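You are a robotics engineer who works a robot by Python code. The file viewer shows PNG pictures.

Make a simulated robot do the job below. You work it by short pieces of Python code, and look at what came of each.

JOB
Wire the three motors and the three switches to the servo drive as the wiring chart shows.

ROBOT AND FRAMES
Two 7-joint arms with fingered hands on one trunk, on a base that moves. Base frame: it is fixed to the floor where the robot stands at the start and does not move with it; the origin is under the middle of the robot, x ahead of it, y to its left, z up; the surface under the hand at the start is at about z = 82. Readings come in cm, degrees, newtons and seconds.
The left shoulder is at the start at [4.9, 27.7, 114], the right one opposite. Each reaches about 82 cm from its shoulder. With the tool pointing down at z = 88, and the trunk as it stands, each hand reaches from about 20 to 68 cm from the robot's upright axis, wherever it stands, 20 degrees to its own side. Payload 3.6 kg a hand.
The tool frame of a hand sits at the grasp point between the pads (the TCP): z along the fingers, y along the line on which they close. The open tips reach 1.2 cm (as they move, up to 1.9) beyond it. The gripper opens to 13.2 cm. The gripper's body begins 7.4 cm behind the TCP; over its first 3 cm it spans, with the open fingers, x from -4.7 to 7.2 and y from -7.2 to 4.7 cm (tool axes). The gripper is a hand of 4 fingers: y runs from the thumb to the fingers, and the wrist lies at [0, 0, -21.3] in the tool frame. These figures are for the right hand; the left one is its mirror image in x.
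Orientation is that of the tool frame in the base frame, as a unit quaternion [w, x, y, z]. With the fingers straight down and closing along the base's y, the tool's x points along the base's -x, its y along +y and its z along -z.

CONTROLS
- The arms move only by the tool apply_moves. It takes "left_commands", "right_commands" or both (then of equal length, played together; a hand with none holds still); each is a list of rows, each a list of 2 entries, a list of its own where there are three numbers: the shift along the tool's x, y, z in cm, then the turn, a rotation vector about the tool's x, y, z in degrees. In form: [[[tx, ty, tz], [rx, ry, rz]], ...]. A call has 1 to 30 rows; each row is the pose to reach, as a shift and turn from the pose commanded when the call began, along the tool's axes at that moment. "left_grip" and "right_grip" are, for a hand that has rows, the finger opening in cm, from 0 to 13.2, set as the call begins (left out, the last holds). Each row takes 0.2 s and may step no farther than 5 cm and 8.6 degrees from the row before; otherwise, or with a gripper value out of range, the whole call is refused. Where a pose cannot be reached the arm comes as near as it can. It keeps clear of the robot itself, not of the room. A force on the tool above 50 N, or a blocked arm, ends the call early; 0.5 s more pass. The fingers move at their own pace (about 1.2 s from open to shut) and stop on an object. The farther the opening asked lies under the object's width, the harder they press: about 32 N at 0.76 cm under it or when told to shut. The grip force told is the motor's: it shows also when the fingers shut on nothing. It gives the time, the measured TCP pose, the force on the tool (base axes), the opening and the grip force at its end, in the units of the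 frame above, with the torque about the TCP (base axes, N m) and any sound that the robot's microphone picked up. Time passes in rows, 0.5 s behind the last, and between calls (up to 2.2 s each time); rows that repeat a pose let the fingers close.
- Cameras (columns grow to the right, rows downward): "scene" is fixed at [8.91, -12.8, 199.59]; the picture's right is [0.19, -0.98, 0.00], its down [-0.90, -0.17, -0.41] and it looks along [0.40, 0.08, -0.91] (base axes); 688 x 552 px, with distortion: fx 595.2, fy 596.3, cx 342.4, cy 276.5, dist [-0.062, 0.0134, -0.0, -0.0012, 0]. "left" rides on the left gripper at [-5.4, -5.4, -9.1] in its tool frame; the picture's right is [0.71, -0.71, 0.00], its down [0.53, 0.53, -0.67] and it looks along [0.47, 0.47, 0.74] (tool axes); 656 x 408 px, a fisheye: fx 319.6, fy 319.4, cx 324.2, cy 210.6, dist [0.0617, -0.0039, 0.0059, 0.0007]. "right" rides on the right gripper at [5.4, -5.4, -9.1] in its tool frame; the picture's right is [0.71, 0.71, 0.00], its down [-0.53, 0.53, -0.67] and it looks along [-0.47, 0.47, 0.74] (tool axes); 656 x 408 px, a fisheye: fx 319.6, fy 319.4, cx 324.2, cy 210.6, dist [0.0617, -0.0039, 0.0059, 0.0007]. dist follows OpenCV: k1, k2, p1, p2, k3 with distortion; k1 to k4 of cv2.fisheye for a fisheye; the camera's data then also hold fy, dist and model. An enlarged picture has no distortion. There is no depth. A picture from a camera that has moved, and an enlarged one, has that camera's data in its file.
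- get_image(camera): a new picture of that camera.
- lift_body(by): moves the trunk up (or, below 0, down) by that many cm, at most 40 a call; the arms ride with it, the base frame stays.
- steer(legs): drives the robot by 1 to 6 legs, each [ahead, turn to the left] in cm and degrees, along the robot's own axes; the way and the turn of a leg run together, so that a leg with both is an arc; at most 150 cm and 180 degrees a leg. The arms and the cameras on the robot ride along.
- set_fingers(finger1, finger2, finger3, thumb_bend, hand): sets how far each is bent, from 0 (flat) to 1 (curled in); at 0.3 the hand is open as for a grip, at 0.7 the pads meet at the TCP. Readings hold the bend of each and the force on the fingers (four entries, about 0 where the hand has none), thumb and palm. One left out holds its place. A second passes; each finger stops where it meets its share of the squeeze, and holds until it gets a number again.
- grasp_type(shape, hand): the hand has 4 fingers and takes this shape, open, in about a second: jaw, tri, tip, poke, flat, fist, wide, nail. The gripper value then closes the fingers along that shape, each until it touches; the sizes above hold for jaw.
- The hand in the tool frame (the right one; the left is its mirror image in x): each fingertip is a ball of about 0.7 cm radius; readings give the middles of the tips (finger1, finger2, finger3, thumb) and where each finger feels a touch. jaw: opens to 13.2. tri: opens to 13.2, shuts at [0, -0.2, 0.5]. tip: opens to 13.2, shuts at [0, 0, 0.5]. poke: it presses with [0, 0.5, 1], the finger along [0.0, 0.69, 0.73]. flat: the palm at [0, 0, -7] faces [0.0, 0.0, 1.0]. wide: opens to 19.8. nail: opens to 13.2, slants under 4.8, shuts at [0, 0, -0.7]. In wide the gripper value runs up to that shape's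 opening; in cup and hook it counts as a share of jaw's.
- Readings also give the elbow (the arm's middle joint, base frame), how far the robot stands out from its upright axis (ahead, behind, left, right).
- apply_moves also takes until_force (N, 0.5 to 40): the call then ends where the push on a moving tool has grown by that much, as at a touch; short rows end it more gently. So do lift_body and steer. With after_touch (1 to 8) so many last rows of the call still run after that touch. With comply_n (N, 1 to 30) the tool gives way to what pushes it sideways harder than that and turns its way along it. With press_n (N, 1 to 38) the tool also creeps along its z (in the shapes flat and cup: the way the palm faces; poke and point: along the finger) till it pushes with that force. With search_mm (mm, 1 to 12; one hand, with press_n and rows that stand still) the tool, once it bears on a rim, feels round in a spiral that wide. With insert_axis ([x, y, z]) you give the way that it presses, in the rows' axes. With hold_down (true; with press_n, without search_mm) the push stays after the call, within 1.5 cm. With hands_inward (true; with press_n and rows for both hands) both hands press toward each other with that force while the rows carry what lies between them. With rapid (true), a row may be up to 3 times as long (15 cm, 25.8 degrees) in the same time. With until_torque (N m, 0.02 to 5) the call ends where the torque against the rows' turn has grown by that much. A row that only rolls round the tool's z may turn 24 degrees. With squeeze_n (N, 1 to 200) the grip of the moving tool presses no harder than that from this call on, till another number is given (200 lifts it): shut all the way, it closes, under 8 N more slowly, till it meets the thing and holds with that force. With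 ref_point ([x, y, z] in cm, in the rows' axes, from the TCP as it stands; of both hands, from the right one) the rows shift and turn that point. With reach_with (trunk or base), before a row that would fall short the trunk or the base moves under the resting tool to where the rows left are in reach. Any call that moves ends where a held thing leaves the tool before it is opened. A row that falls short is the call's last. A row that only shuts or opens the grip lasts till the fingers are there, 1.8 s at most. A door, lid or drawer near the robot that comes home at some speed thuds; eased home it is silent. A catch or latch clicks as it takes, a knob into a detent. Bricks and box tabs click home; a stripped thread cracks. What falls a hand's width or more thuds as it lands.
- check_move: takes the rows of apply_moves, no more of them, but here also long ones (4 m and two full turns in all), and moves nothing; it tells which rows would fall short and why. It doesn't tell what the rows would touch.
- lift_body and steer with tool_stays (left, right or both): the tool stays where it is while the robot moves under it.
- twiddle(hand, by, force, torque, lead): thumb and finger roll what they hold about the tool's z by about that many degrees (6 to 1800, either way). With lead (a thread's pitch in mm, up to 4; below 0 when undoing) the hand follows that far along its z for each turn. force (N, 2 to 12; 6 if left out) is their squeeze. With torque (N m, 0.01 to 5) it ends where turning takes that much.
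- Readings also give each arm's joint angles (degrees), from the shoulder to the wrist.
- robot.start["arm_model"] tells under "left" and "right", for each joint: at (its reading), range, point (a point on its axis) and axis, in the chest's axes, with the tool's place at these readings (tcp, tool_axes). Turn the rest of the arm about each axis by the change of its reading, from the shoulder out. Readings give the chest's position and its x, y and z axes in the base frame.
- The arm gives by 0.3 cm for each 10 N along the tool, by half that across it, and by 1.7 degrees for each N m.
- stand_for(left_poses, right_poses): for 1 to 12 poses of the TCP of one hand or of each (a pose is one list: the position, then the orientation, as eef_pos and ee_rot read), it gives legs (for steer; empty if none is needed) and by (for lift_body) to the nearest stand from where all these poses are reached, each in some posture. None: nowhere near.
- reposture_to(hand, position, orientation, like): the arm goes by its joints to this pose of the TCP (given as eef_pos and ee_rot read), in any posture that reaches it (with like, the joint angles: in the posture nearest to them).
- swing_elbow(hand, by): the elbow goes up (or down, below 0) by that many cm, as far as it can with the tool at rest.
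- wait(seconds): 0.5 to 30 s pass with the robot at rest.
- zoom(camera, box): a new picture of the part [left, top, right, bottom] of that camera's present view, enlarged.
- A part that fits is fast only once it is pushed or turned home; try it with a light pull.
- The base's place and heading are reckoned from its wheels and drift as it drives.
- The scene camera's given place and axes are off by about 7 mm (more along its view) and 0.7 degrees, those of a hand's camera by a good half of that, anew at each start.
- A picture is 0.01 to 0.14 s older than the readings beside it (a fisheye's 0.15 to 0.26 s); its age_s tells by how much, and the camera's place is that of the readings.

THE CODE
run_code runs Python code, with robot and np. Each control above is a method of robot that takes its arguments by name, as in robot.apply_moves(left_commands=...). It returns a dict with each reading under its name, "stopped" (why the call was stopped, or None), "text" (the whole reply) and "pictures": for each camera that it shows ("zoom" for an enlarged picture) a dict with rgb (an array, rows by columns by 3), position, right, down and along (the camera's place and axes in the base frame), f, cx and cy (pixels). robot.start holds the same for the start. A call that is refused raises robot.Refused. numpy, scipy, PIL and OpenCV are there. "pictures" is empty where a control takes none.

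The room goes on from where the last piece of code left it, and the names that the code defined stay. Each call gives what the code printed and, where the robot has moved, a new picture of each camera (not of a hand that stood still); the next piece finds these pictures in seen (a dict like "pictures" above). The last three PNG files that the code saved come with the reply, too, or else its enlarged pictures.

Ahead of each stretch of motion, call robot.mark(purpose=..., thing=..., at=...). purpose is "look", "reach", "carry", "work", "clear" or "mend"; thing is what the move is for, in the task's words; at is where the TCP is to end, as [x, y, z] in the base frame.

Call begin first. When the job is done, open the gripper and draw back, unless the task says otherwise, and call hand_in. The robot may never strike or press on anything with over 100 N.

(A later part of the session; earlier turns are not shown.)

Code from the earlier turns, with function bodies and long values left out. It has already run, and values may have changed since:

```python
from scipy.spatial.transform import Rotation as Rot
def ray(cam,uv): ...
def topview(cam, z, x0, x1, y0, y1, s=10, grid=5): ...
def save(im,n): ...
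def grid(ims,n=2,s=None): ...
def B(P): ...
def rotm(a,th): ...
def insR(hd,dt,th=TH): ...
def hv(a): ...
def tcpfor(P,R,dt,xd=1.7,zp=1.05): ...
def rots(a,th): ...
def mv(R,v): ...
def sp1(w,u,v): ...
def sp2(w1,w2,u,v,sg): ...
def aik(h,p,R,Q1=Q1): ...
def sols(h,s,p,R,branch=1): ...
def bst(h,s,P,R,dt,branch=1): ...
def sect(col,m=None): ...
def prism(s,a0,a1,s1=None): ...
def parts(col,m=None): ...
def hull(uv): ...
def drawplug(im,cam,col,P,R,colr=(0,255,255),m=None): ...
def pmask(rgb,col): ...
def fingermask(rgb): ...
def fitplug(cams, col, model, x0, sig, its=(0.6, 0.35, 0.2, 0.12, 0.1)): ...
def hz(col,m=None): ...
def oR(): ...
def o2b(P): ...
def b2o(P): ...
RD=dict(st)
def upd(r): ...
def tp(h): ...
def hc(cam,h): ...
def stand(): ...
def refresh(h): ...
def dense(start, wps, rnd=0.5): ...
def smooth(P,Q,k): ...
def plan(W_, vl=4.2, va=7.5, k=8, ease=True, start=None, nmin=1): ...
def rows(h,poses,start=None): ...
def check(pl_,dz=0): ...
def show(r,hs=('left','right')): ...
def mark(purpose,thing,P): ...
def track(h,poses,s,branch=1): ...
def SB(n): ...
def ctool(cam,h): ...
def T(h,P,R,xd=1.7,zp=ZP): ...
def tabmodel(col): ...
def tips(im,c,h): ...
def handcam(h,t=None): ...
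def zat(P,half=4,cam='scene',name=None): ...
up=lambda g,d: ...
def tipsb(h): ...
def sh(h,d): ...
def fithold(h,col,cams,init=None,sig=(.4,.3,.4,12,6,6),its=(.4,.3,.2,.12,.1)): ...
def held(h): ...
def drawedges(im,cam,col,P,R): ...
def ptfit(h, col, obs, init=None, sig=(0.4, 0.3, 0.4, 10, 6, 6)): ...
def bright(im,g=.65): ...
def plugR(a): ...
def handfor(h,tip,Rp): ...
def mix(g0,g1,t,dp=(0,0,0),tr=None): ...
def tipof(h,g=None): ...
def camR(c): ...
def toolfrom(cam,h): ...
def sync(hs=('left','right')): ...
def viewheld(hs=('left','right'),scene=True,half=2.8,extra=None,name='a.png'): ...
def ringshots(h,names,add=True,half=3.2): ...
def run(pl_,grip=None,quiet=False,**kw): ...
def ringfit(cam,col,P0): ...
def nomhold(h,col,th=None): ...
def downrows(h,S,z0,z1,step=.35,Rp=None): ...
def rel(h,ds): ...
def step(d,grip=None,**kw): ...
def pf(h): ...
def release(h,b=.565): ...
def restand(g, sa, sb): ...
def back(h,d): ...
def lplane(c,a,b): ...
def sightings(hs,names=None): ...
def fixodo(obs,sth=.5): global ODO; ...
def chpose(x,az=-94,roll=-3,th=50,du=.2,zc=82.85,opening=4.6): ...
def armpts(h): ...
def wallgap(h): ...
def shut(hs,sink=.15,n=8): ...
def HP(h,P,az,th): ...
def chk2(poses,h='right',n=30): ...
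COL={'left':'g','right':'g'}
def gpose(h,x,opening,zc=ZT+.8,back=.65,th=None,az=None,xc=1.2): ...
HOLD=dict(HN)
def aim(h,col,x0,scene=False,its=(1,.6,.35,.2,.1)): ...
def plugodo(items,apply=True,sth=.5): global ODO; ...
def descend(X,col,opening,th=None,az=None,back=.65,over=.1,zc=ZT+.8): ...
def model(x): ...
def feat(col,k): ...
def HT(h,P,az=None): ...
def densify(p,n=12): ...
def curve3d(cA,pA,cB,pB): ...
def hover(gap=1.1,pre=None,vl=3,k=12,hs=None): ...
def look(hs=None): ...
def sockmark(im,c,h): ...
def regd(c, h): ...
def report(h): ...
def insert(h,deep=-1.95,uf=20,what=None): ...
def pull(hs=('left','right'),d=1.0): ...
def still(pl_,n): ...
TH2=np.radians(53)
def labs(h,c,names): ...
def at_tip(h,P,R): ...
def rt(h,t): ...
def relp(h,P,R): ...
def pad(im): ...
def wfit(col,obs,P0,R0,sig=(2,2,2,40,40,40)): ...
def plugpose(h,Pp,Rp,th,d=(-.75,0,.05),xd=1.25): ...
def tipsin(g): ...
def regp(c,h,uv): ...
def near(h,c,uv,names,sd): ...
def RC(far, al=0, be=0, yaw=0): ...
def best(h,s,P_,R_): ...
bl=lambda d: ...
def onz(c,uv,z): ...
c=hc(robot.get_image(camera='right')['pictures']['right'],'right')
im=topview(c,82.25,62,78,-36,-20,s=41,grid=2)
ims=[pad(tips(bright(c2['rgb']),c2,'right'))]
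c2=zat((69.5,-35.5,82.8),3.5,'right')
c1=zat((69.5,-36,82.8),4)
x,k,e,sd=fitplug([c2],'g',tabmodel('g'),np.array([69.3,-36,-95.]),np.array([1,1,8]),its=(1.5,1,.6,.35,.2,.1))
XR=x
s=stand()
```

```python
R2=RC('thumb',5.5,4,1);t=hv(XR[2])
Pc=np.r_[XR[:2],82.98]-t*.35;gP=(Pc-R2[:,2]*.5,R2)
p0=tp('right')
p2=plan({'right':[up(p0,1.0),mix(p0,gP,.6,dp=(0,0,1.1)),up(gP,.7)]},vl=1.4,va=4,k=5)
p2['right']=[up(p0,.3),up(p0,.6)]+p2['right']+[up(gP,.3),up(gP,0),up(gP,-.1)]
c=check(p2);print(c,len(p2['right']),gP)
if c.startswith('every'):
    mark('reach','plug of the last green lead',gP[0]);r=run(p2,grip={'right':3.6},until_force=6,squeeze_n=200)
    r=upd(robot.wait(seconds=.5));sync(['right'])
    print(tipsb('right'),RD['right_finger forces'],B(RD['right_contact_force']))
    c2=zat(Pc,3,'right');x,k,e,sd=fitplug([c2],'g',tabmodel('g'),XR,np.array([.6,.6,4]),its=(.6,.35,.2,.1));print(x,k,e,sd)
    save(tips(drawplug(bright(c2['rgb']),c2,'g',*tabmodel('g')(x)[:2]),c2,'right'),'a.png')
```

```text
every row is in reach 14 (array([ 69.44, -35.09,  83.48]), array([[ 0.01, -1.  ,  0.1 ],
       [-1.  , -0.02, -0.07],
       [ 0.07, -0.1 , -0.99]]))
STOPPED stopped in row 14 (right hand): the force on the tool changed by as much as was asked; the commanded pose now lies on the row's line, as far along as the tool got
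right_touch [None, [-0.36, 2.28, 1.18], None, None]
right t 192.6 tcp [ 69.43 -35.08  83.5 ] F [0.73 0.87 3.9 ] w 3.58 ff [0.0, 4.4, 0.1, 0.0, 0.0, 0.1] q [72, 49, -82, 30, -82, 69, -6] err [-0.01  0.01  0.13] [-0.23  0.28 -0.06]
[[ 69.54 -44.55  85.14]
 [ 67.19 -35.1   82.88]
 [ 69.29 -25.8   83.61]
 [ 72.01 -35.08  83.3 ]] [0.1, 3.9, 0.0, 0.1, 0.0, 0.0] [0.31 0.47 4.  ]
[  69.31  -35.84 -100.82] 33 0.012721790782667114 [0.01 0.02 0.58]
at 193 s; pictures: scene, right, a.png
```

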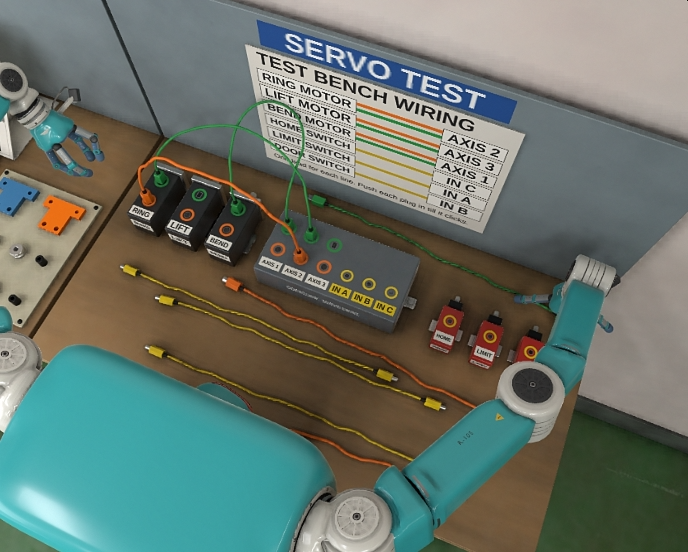

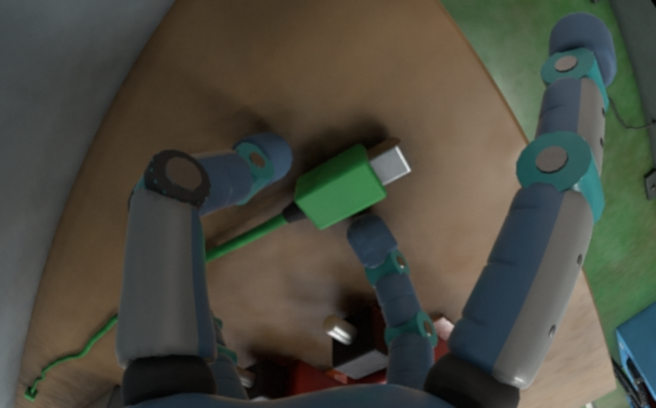

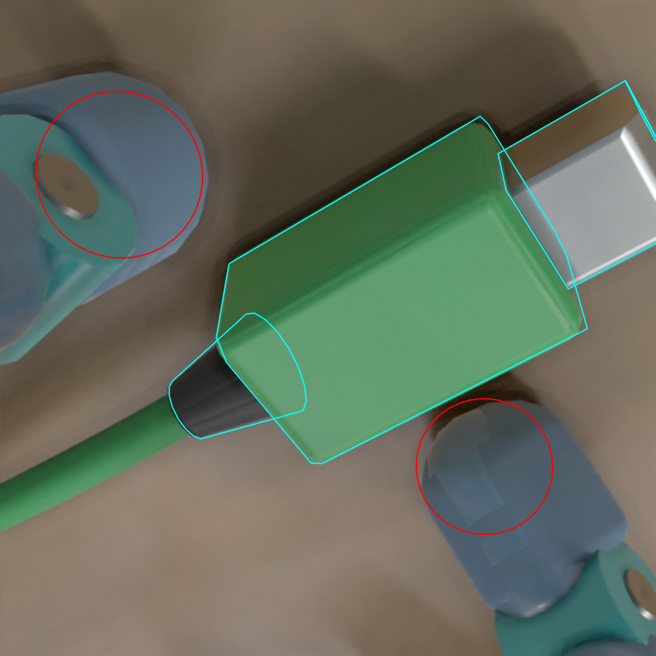

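```python
r=step({'right':[[-.1,-.35,-.08],[-.1,-.35,-.15]]+[[-.1,-.35,-.22]]*5},grip={'right':.6})
print(RD['right_fingertips'],RD.get('right_touch'))
if min(RD['right_finger forces'][1],RD['right_finger forces'][4])<8:
    r=upd(robot.wait(seconds=.6));sync(['right']);print(RD['right_finger forces'])
c2=zat(Pc,3,'right');ims=[pad(tips(bright(c2['rgb']),c2,'right'))]
if min(RD['right_finger forces'][1],RD['right_finger forces'][4])>8:
    mark('carry','last green lead',(35.5,-8,83))
    r=step({'right':[[0,0,.7],[0,0,1.7],[0,0,3]]});print(RD['right_fingertips'],RD.get('right_touch'))
    c2=zat(tp('right')[0]+[0,0,-.5],3,'right');ims.append(pad(tips(bright(c2['rgb']),c2,'right')))
save(grid(ims,len(ims)),'a.png')
```

```text
left_mean force [0.06, 0.08, 0.08]
right_mean force [-0.82, 0.31, 2.88]
right t 195.0 tcp [ 69.22 -35.4   83.22] F [0.84 0.38 3.2 ] w 1.82 ff [0.0, 30.3, 0.9, 0.0, 28.6, 0.1]
[[7.8, 0.03, 0.25], [-0.03, 1.33, 0.39], [-8.4, 0.01, -0.05], [-0.03, -1.19, 0.29]] [None, [0.03, 1.0, 0.35], [-8.41, 0.13, 0.56], [-0.06, -0.89, 0.26]]
right t 196.0 tcp [ 69.41 -35.54  86.1 ] F [-0.64  0.58 -0.3 ] w 1.82 ff [0.1, 28.5, 0.1, 0.1, 28.4, 0.1]
[[7.54, 0.04, 0.3], [-0.03, 1.33, 0.39], [-7.5, 0.02, 0.44], [-0.03, -1.19, 0.29]] [None, [0.04, 1.0, 0.38], None, [0.02, -0.92, 0.35]]
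at 196 s; pictures: scene, right, a.png
```

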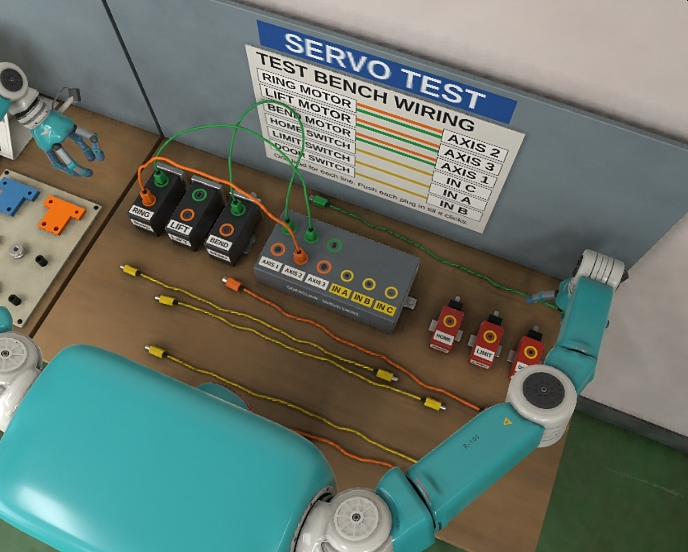

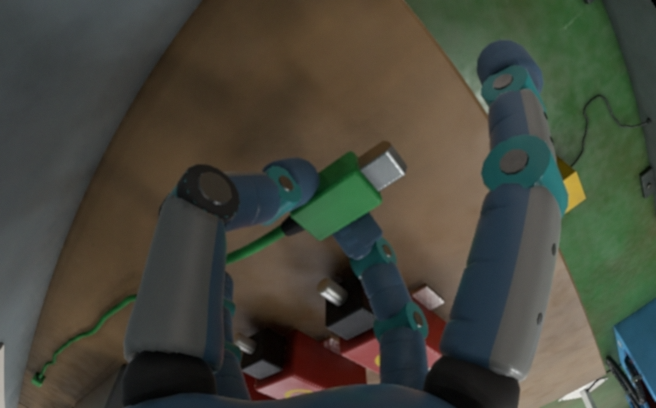

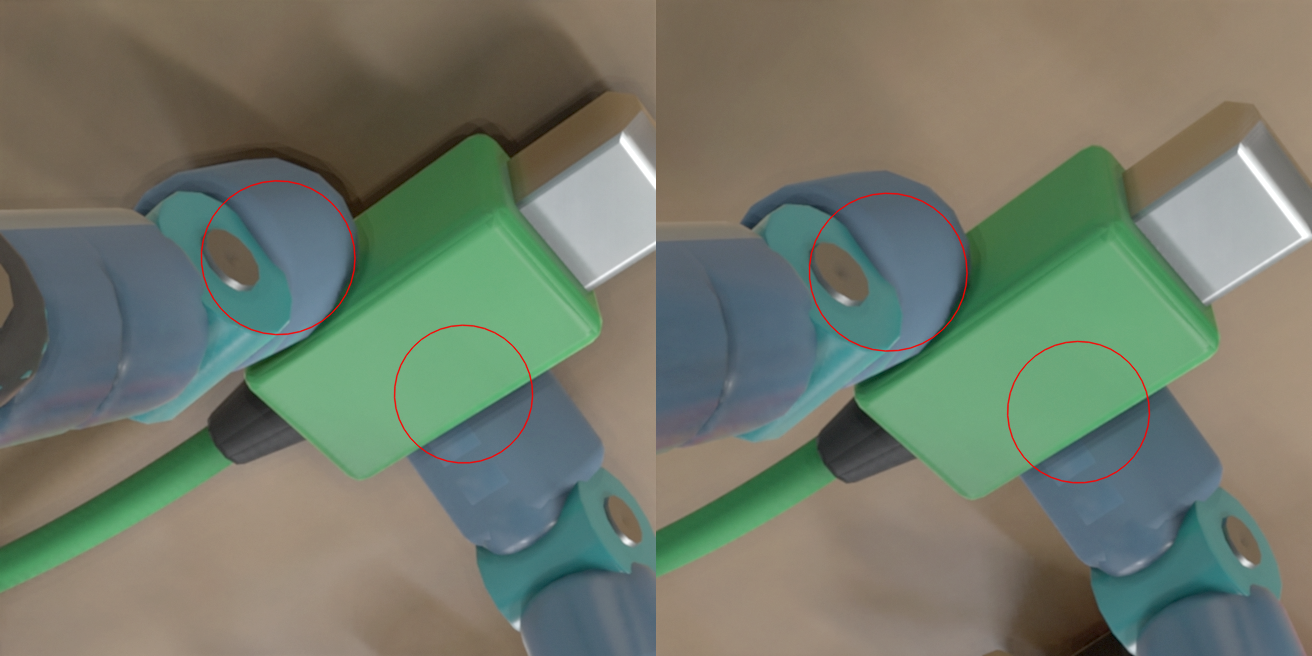

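```python
s=stand();sH=(s[0],s[1],0,11.2)
p0,R0_=tp('right');start_={'right':(p0+[0,0,8.4],R0_)}
def KW(l): return [(np.array(k[:3],float),RC('thumb',*k[3:])) for k in l]
UPW=KW([(70.5,-31,110,20,0),(71,-24,130,40,-12),(71,-20,144,55,-22)])
SWP=KW([(56,-18,145,42,-28),(43,0,145,22,-30),(36.5,20,143,18,-30),(35.5,34,139,18,-30)])
LAY=KW([(35.5,34,130,12,-24),(35.5,22,124.5,6,-4),(35.5,10,114.5,0,22),(35.5,0,101.5,0,38),(35.5,-5.5,90,3,24),(35.5,-7.3,83.3,5.5,4,1)])
a=plan({'right':UPW},start=start_,vl=4,k=15)['right'];b=plan({'right':SWP},start={'right':UPW[-1]},vl=4,k=15)['right'];c_=plan({'right':LAY},start={'right':SWP[-1]},vl=3.5,k=12)['right']
def trk(h,poses,s):
    out=[]
    for P_,Q_ in poses:
        o_,m=sols(h,s,P_,Q_,1)
        if len(m): k=o_[:,2]<0;m=m[k]
        out.append(int(m.max()) if len(m) else -1)
    return out
for x in (a,b,c_): print(len(x),trk('right',x,sH))
```

```text
16 [40, 48, 50, 50, 51, 52, 52, 53, 53, 53, 54, 55, 54, 54, 54, 54]
21 [53, 50, 46, 42, 39, 37, 35, 34, 33, 33, 33, 34, 35, 35, 35, 35, 35, 35, 35, 35, 35]
25 [36, 37, 38, 39, 38, 37, 36, 35, 35, 34, 32, 29, 27, 24, 23, 22, 20, 18, 16, 14, 12, 11, 10, 10, 10]
at 196 s; pictures: none, as the robot has not moved
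```

```python
mark('carry','last green lead',(35.5,-7,83.3))
r=upd(robot.lift_body(by=8.4));sync(['left','right']);print(r['stopped'],stand(),tp('right')[0])
p2=plan({'right':UPW},vl=3.2,k=25);c=check(p2);print(c,len(p2['right']))
if c.startswith('every') and not r['stopped']:
    r=run(p2)
    c1=zat((70,-8,100),34);save(bright(c1['rgb']),'a.png')
```

```text
None (np.float64(8.846583861699122), np.float64(15.970418397440383), np.float64(-0.04058456221793172), 11.439999999999998) [ 69.35 -35.41  94.41]
every row is in reach 19
right_touch [None, [0.01, 0.96, 0.37], None, [0.05, -0.77, 0.31]]
right t 202.3 tcp [ 71.3  -20.   144.16] F [-0.37 -0.18 -0.1 ] w 1.86 ff [0.1, 28.6, 0.0, 0.0, 28.4, 0.0] q [101, 72, -56, 64, -78, 70, 9] err [0.3  0.   0.16] [-0.01  0.24 -0.04]
at 203 s; pictures: scene, right, left, a.png
```

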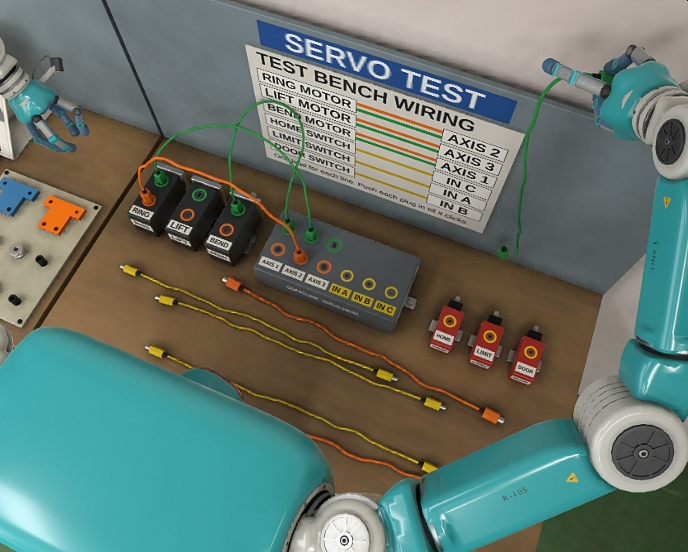

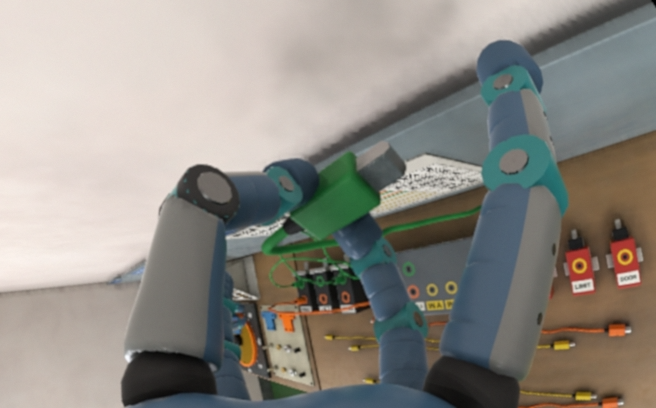

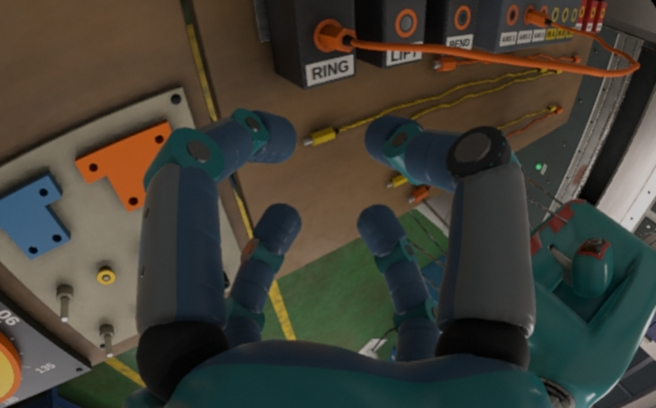

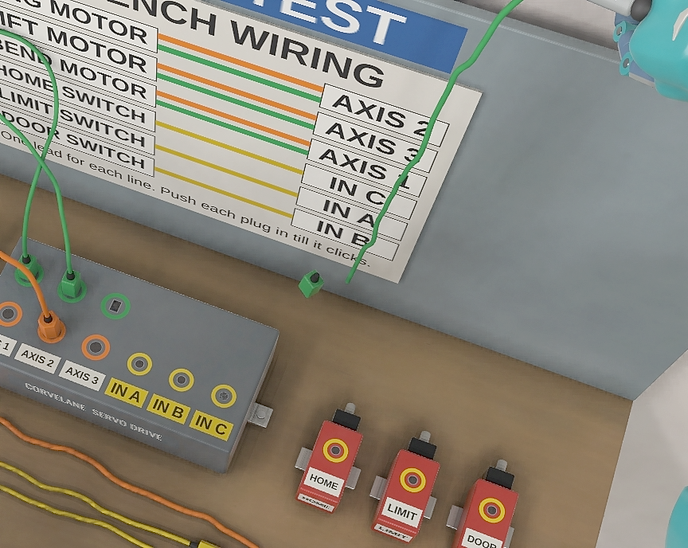

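```python
ims=[];cs_=[]
for i in range(4):
    if i: r=upd(robot.wait(seconds=.5))
    c1=zat((72,-10,92),14);cs_.append(c1);ims.append(bright(c1['rgb']))
save(grid(ims,2),'a.png');print(RD['t'],RD['right_finger forces'],RD['right_fingertips'])
```

```text
209.0 [0.0, 29.0, 0.0, 0.1, 28.5, 0.1] [[7.54, 0.04, 0.3], [-0.03, 1.33, 0.39], [-7.5, 0.02, 0.44], [-0.03, -1.19, 0.29]]
at 210 s; pictures: scene, a.png
```

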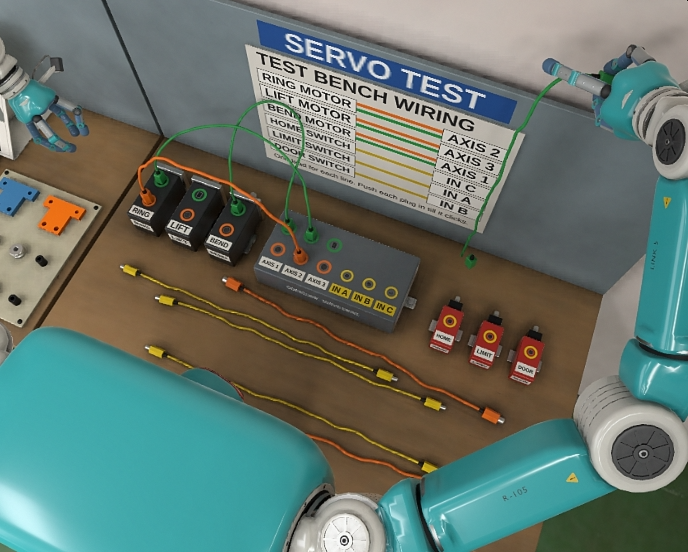

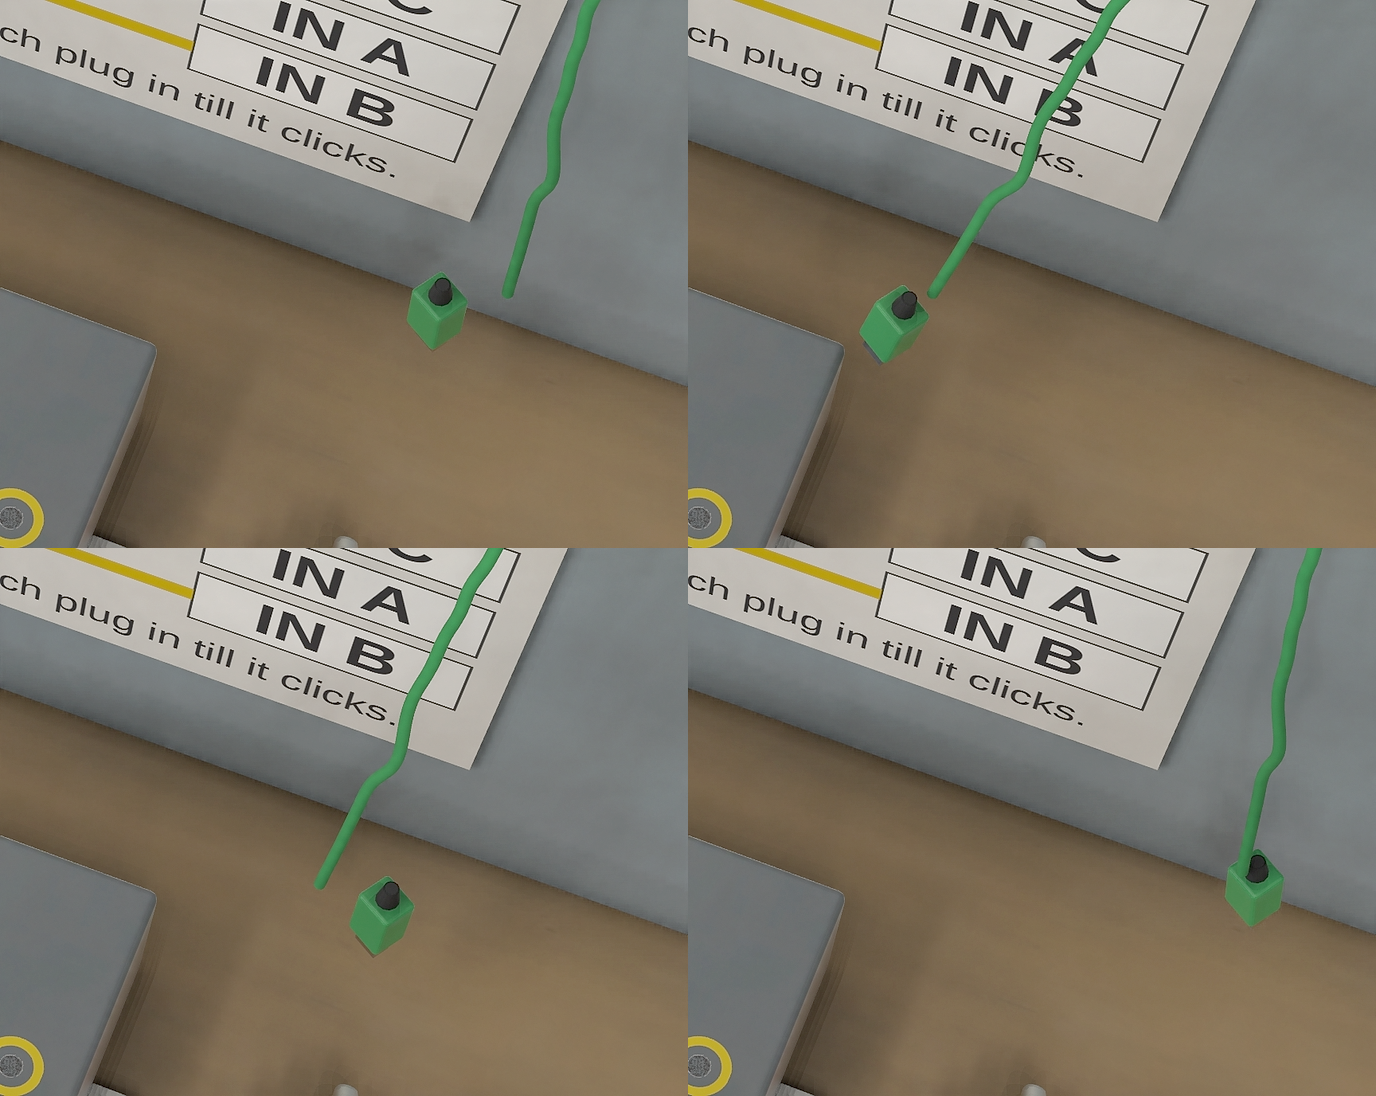

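```python
def onu(c,uv,u):
    d_=ray(c,np.array(uv,float))[0];return c['position']+d_*(u-c['position'][0])/d_[0]
for c,uv in zip(cs_,[(438,315),(893-688,328),(381,920-548),(1253-688,892-548)]):
    print([onu(c,uv,u).round(1).tolist() for u in (70,72,74)])
print(held if 0 else '', tp('right'))
```

```text
[[70.0, -13.8, 95.2], [72.0, -13.9, 91.7], [74.0, -14.1, 88.1]]
[[70.0, -5.3, 87.5], [72.0, -5.1, 83.6], [74.0, -5.0, 79.8]]
[[70.0, -12.7, 89.2], [72.0, -12.8, 85.4], [74.0, -12.8, 81.6]]
[[70.0, -18.6, 96.5], [72.0, -18.9, 93.0], [74.0, -19.2, 89.4]]
 (array([ 71.13, -20.08, 144.08]), array([[ 0.31, -0.58,  0.76],
       [-0.93, -0.  ,  0.37],
       [-0.22, -0.82, -0.54]]))
at 210 s; pictures: none, as the robot has not moved
```

```python
def boxf(poses,p0,n=7):
    L=[p0]*(n-1)+list(poses)+[poses[-1]]*(n-1);out=[]
    for i in range(len(L)-n+1):
        w=L[i:i+n];out.append((np.mean([x[0] for x in w],0),Rot.from_matrix(np.array([x[1] for x in w])).mean().as_matrix()))
    return out
SWP=KW([(70.5,-22,152,56,-22),(56,-19,152,45,-28),(43.5,0,151,27,-32),(37,22,149,22,-34),(35.5,42,144,22,-34)])
b=plan({'right':SWP},vl=4.3,k=1,ease=False)['right'];b=boxf(b,tp('right'))
print(len(b),trk('right',b,stand()));print(np.array([x[0] for x in b]).round(1).tolist())
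p2={'right':b};c=check(p2);print(c)
if c.startswith('every') and len(b)<=30:
    r=run(p2)
    ims=[];cs_=[]
    for i in range(2):
        c1=zat((35.5,50,90),14);c3=hc(robot.get_image(camera='left')['pictures']['left'],'left');cs_.append((c1,c3));ims+=[pad(bright(c1['rgb'])),pad(bright(c3['rgb']))]
    save(grid(ims,2),'a.png')
```

```text
28 [53, 51, 50, 47, 45, 42, 38, 35, 33, 31, 30, 29, 29, 30, 30, 31, 32, 32, 32, 32, 32, 32, 32, 31, 30, 30, 27, 26]
[[71.1, -20.2, 144.6], [71.0, -20.5, 145.7], [70.4, -20.6, 146.8], [69.2, -20.7, 148.0], [67.5, -20.6, 149.1], [65.2, -20.3, 150.2], [62.6, -19.6, 151.3], [59.8, -18.2, 151.9], [56.7, -16.1, 151.8], [53.7, -13.7, 151.7], [51.1, -10.9, 151.6], [48.7, -7.7, 151.4], [46.7, -4.2, 151.2], [44.9, -0.5, 150.9], [43.2, 3.1, 150.6], [41.7, 6.9, 150.3], [40.4, 10.7, 150.0], [39.3, 14.6, 149.6], [38.4, 18.5, 149.0], [37.7, 22.4, 148.4], [37.0, 26.3, 147.7], [36.5, 30.3, 146.9], [36.1, 33.6, 146.1], [35.9, 36.4, 145.4], [35.8, 38.6, 144.8], [35.6, 40.3, 144.4], [35.5, 41.4, 144.1], [35.5, 42.0, 144.0]]
every row is in reach
right_touch [None, [0.02, 0.9, 0.32], None, [-0.02, -0.91, 0.24]]
right t 218.6 tcp [ 35.3   42.07 143.91] F [-0.99 -0.62 -0.4 ] w 1.85 ff [0.0, 28.8, 0.0, 0.0, 28.4, 0.0] q [147, 10, -66, 57, -63, 72, 86] err [-0.2   0.07 -0.09] [ 0.19 -0.05 -0.08]
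at 221 s; pictures: scene, right, a.png
```

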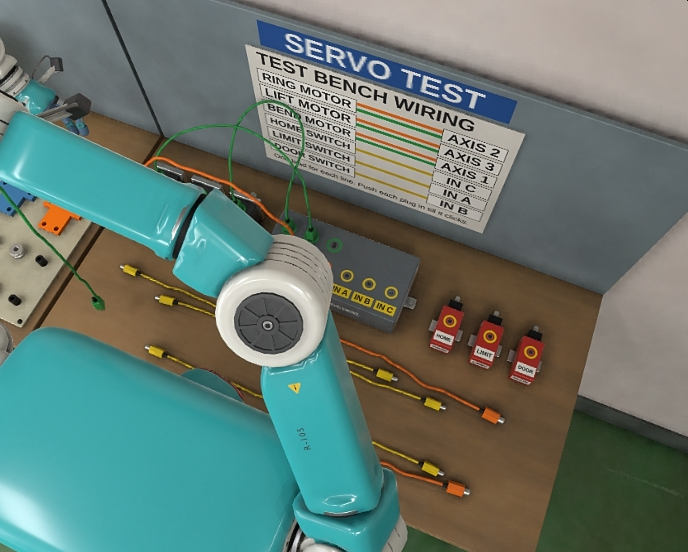

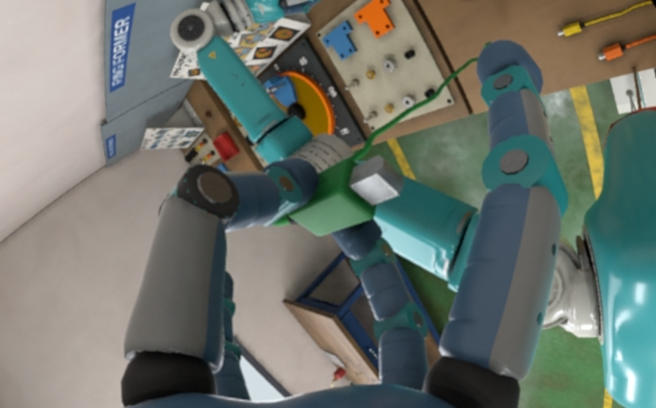

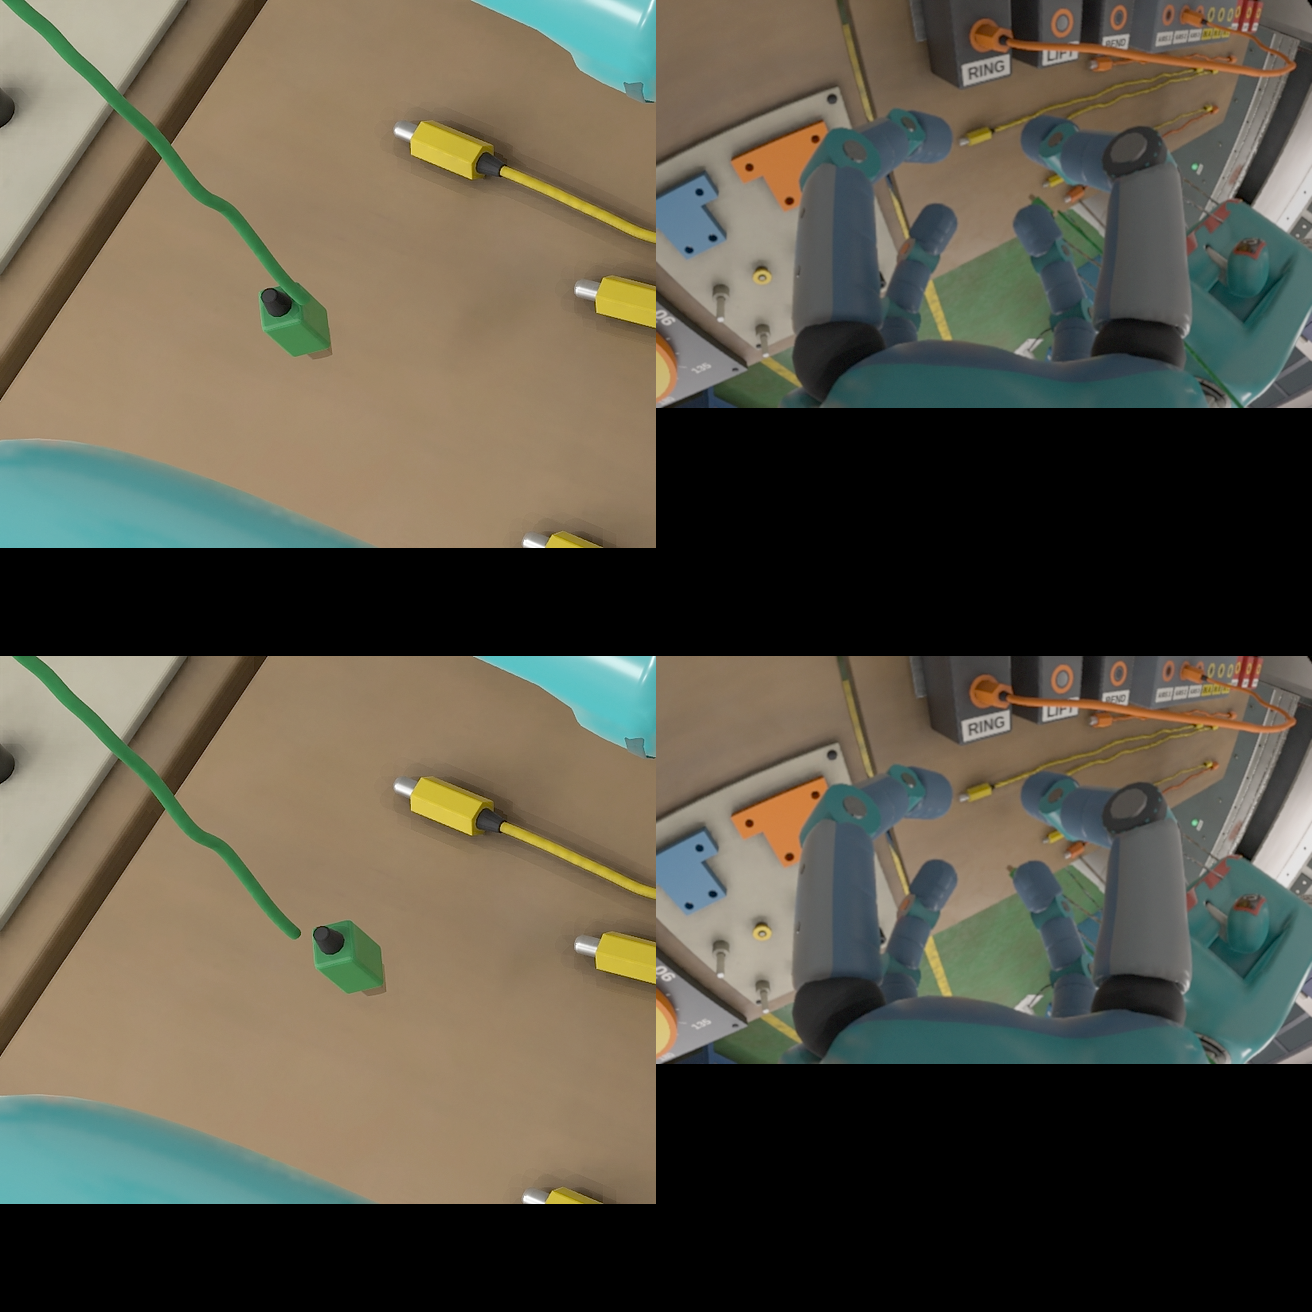

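```python
for (c,_),uv in zip(cs_,[(295,322),(348,958-656)]): print([onu(c,uv,u).round(1).tolist() for u in (33,35.5,38)])
p,R=tp('right');c2=zat(p+R@np.array([.4,0,.3]),3,'right');save(bright(c2['rgb']),'a.png')
RT=np.c_[[1.,0,0],[0,-1,0],[0,0,-1]];HOLD['right']=(np.array([.6,0,.4]),rotm(np.array([0,1.,0]),np.radians(30))@RT);COL['right']='g'
print(labs('right',c2,['c+++','c-++','c--+','c++-','c+-+','c+--','c-+-','q++','q+-','q-+','q--','rel']))
```

```text
[[33.0, 50.8, 90.3], [35.5, 58.0, 77.4], [38.0, 65.1, 64.6]]
[[33.0, 45.4, 97.5], [35.5, 51.9, 85.5], [38.0, 58.5, 73.6]]
{'c+++': [350, 308], 'c-++': [171, 358], 'c--+': [283, 440], 'c++-': [412, 162], 'c+-+': [473, 409], 'c+--': [524, 267], 'c-+-': [231, 235], 'q++': [492, 250], 'q+-': [520, 175], 'q-+': [582, 334], 'q--': [606, 261], 'rel': [200, 353]}
at 223 s; pictures: a.png
```

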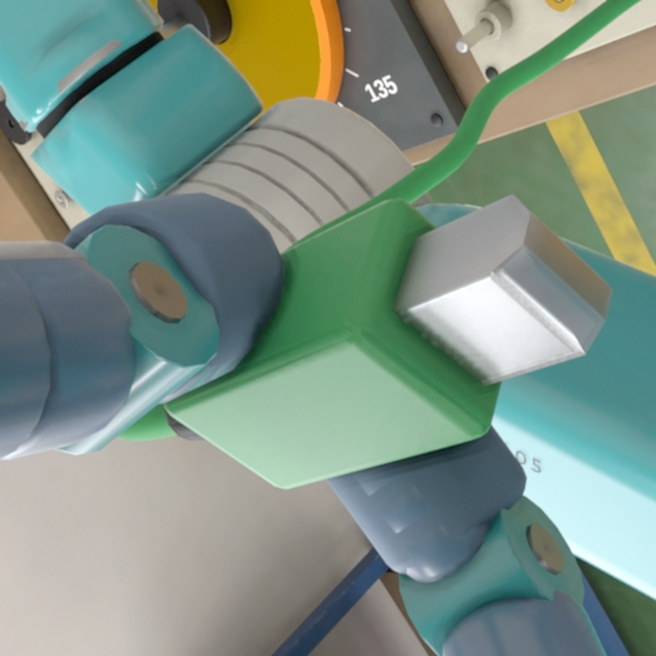

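```python
obs=[(c2,k,u,.05) for k,u in (('c+++',(355,335)),('c-++',(168,405)),('c--+',(283,485)),('c++-',(392,203)),('c+-+',(487,430)),('q++',(498,268)),('q+-',(517,200)),('q-+',(583,352)),('q--',(608,290)))]
HOLD['right']=ptfit('right','g',obs,init=HOLD['right'],sig=(.6,.15,.5,6,15,8));print(HOLD['right'])
LAY=KW([(35.8,44,137,22,-32),(35.8,33,133.5,15,-20),(35.8,20,127,8,-2),(35.8,8,116,2,20),(36,-.5,103,0,36),(36,-5,91,2,25),(36,-6.5,86.5,2,10)])
c_=plan({'right':LAY},vl=3.6,k=12)['right'];print(len(c_),trk('right',c_,stand()))
p2={'right':c_};c=check(p2);print(c)
if c.startswith('every') and len(c_)<=30:
    r=run(p2)
    c1=zat((35.5,22,82),42);save(bright(topview(c1,82.4,20,52,-16,64,s=14,grid=5)),'a.png')
```

```text
right fit [-0.08 -0.18  0.32  0.6   5.4   0.53] sd [0.11 0.07 0.06 1.45 1.03 0.95] res [0.03, 0.03, 0.01, 0.12, 0.08, 0.03, 0.01, 0.03, 0.09]
(array([0.37, 0.18, 0.16]), array([[ 0.91, -0.01, -0.42],
       [-0.01, -1.  ,  0.01],
       [-0.42, -0.  , -0.91]]))
27 [24, 24, 26, 31, 34, 33, 33, 33, 33, 32, 32, 32, 32, 29, 26, 23, 21, 20, 19, 18, 17, 15, 14, 13, 12, 11, 11]
every row is in reach
right_touch [None, [-0.01, 0.9, 0.3], None, [-0.02, -0.89, 0.29]]
right t 231.9 tcp [36.33 -6.75 86.72] F [0.89 0.6  0.4 ] w 1.79 ff [0.0, 28.7, 0.1, 0.0, 28.8, 0.1] q [96, 39, -130, 132, -119, 53, 118] err [ 0.33 -0.25  0.22] [ 0.01 -0.21  0.39]
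at 232 s; pictures: scene, right, a.png
```

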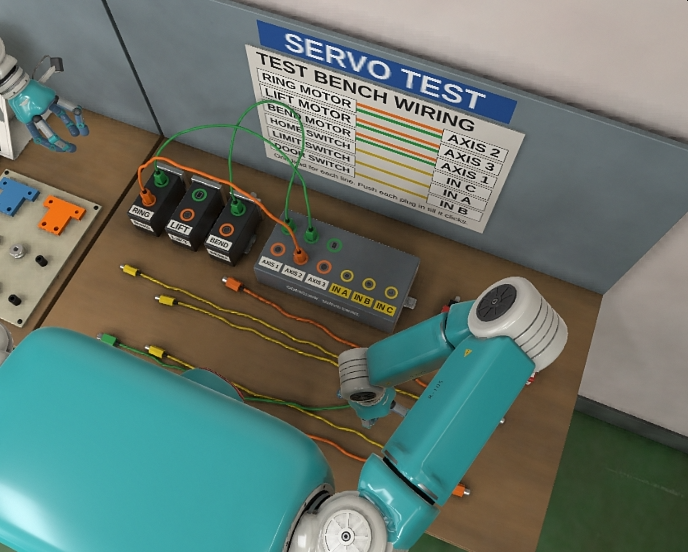

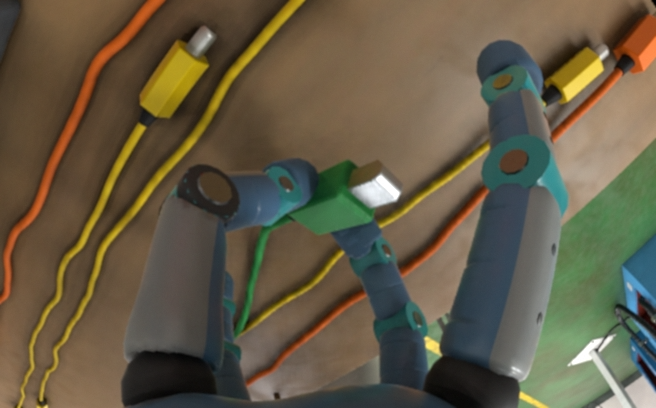

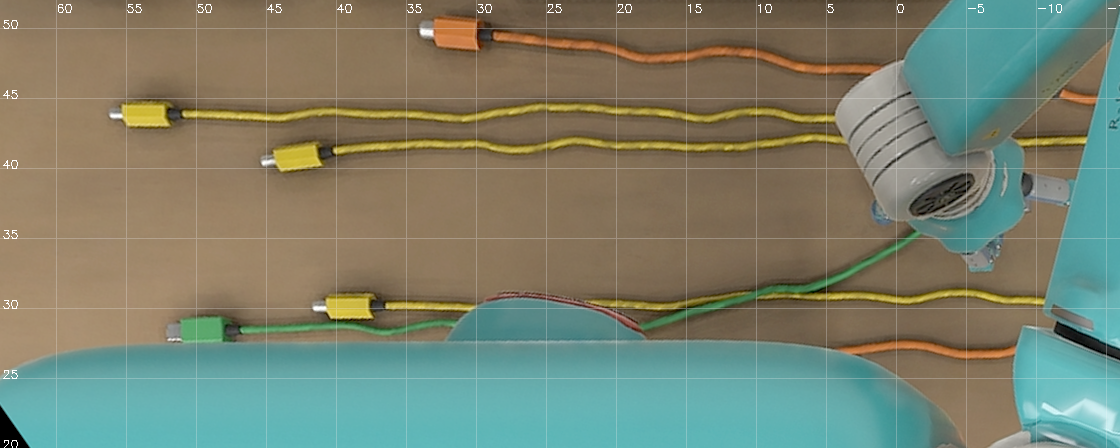

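```python
c1=zat((28.4,49.3,82.8),3.5)
x,k,e,sd=fitplug([c1],'g',tabmodel('g'),np.array([28.4,49.3,90.]),np.array([1,1,8]),its=(1,.6,.35,.2,.1));print(x,k,e,sd);XL=x
save(drawplug(bright(c1['rgb']),c1,'g',*tabmodel('g')(x)[:2]),'a.png')
s=stand()
for thd in (50,53,56):
    for daz in (0,8,15):
        g_=gpose('left',XL,4.0,th=np.radians(thd),az=XL[2]+daz)
        o_,m=sols('left',s,g_[0],g_[1],1);o2_,m2=sols('left',s,g_[0]+[0,0,5],g_[1],1)
        print(thd,daz,int(m.max()) if len(m) else None,int(m2.max()) if len(m2) else None, np.round(o_[np.argmax(m),:7]).astype(int).tolist() if len(m) else '')
g_=gpose('left',XL,4.0,th=TH2)
print(chk2([mix(tp('left'),up(g_,5),t) for t in (.25,.5,.75,1)]+[g_],'left'))
```

```text
[28.36 49.   89.21] 31 0.04638998198432761 [0.01 0.02 0.7 ]
50 0 17 9 [76, 27, -129, 127, -109, 96, 82]
50 8 19 11 [76, 30, -126, 124, -105, 93, 82]
50 15 21 13 [76, 33, -125, 122, -101, 91, 82]
53 0 17 11 [76, 25, -129, 124, -106, 97, 82]
53 8 20 13 [76, 28, -127, 122, -102, 94, 82]
53 15 21 15 [76, 30, -125, 120, -98, 92, 82]
56 0 17 13 [76, 22, -130, 122, -104, 97, 82]
56 8 19 15 [76, 25, -128, 120, -99, 95, 82]
56 15 21 17 [76, 28, -126, 118, -96, 94, 82]
every row is in reach
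at 232 s; pictures: scene, a.png
```

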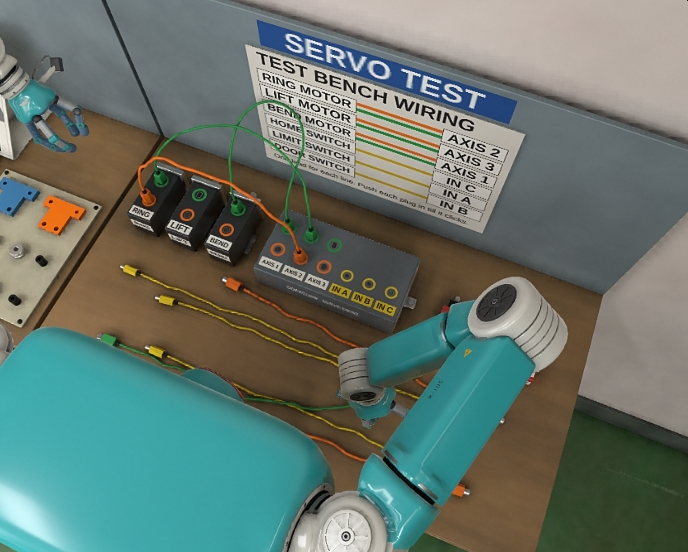

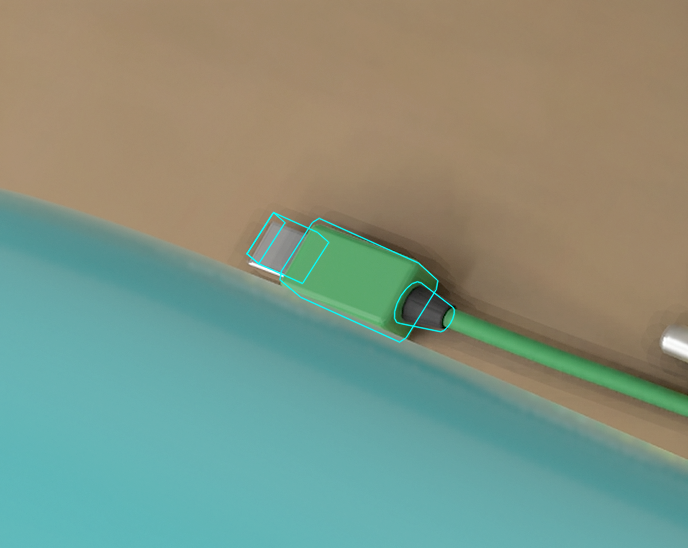

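```python
gS=(np.array([36.0,-6.9,83.3]),RC('thumb',1,1,3))
p2=plan({'right':[gS]},vl=1.2,va=4,k=3);c=check(p2);print(c,len(p2['right']))
if c.startswith('every'):
    r=run(p2,until_force=5)
    mark('clear','last green lead',gS[0]+[0,0,4])
    r=step({'right':[[0,0,0],[0,0,.1],[0,0,.9],[0,0,2.3],[0,0,3.6]]},grip={'right':3.6})
    r=upd(robot.grasp_type(shape='jaw',hand='right'));sync(['right'])
    c2=zat((36,-7.3,82.8),3.5,'right')
    x,k,e,sd=fitplug([c2],'g',tabmodel('g'),np.array([36,-7.3,-87.]),np.array([1,1,10]),its=(1.5,1,.6,.35,.2,.1));print(x,k,e,sd);XR=x
    c1=zat((28.4,49.3,82.8),3.5);x,k,e,sd=fitplug([c1],'g',tabmodel('g'),XL,np.array([1,1,8]),its=(1,.6,.35,.2,.1));print(x,k,e,sd);XL=x
    save(grid([pad(drawplug(bright(c['rgb']),c,'g',*tabmodel('g')(x)[:2])) for c,x in ((c1,XL),(c2,XR))],2),'a.png')
```

```text
every row is in reach 5
right_touch [None, [-0.01, 0.79, 0.33], None, [-0.09, -0.87, 0.28]]
right t 234.2 tcp [35.89 -6.93 83.46] F [ 0.25 -1.17  3.2 ] w 1.79 ff [0.0, 29.5, 0.1, 0.0, 29.6, 0.0] q [85, 48, -126, 129, -128, 49, 109] err [-0.11 -0.03  0.16] [-0.04  0.34 -0.04]
right t 237.1 tcp [35.92 -6.88 86.76] F [ 0.18 -0.37  0.6 ] w 3.61 ff [0.0, 0.1, 0.1, 0.0, 0.0, 0.0]
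[ 35.82  -7.39 -84.39] 35 0.007467390807347373 [0.01 0.02 0.53]
[28.35 49.73 89.  ] 19 0.029690922261054426 [0.01 0.03 0.76]
at 238 s; pictures: scene, right, a.png
```

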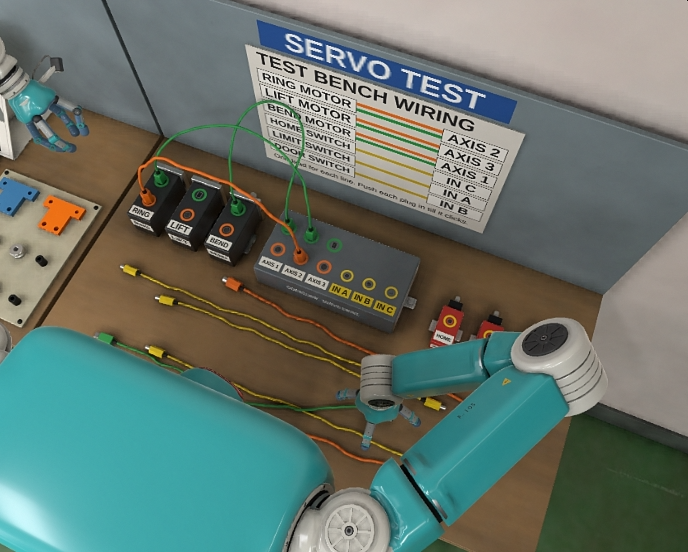

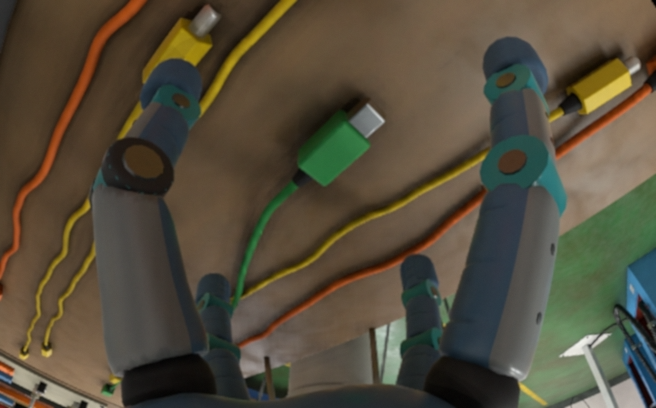

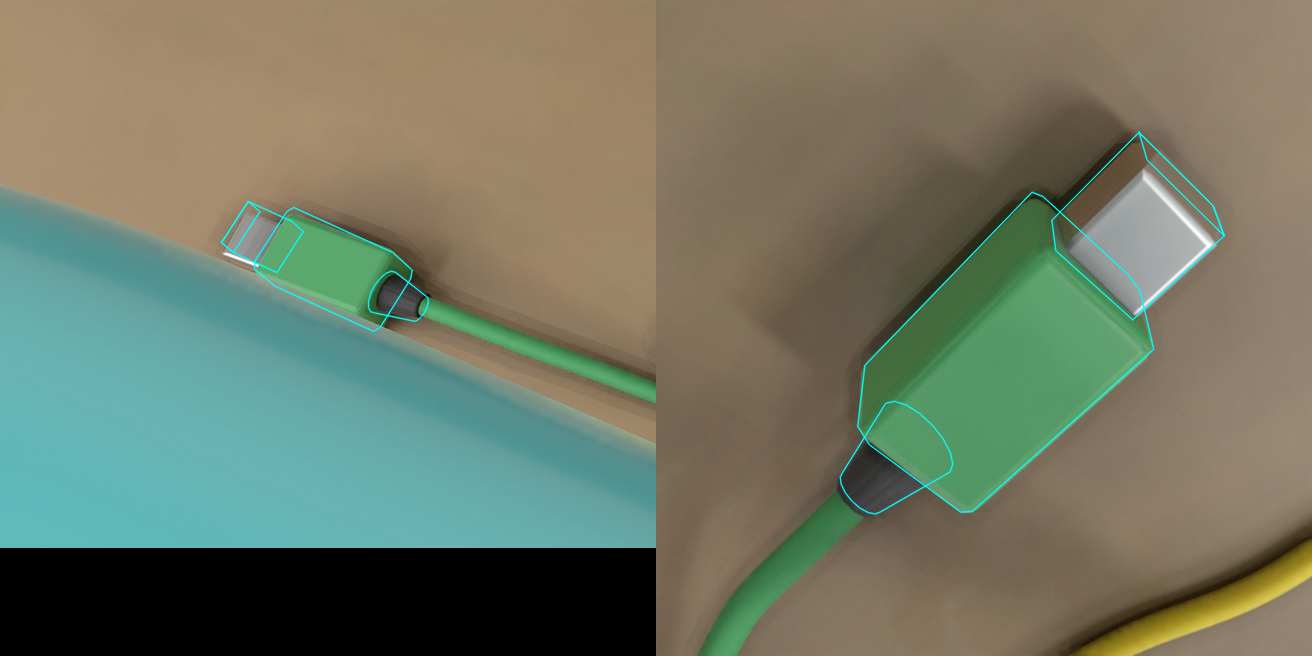

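```python
X={'left':XL.copy(),'right':XR.copy()};TH2=np.radians(54)
G={h:gpose(h,X[h],4.0,th=TH2) for h in X}
Wl=[mix(tp('left'),up(G['left'],4.5),.5,dp=(2,0,1),tr=.5),up(G['left'],4.5)]
Wr=[mix(tp('right'),up(G['right'],4.5),.5,dp=(0,0,.8),tr=.4),up(G['right'],4.5)]
p2=plan({'left':Wl,'right':Wr},vl=4,k=12);c=check(p2);print(c,len(p2['left']))
if c.startswith('every'):
    mark('reach','last green lead',G['left'][0]);r=run(p2,grip={'left':4.0,'right':4.0})
    ims=[]
    for h in X:
        X[h],im=aim(h,'g',X[h]);ims+=im
    save(grid(ims),'a.png')
```

```text
every row is in reach 14
left t 241.4 tcp [28.37 49.44 88.85] F [-1.03  0.5  -0.2 ] w 4.07 ff [0.0, 0.2, 0.0, 0.1, 0.1, 0.0] q [67, 36, -114, 131, -110, 115, 77] err [ 0.03  0.06 -0.27] [ 0.07 -0.28 -0.12]
right t 241.4 tcp [35.85 -7.05 89.26] F [-0.28  0.35 -0.7 ] w 4.02 ff [0.0, 0.1, 0.1, 0.1, 0.0, 0.1] q [98, 7, -128, 112, -84, 85, 67] err [ 0.07 -0.01  0.15] [ 0.04 -0.16  0.3 ]
left aim [28.33 49.79 92.05] d [-0.02  0.06  3.06] 11 0.005 [0.01 0.05 1.16]
right aim [ 35.78  -7.52 -84.15] d [-0.04 -0.14  0.24] 16 0.011 [0.01 0.07 0.74]
at 241 s; pictures: scene, right, left, a.png
```

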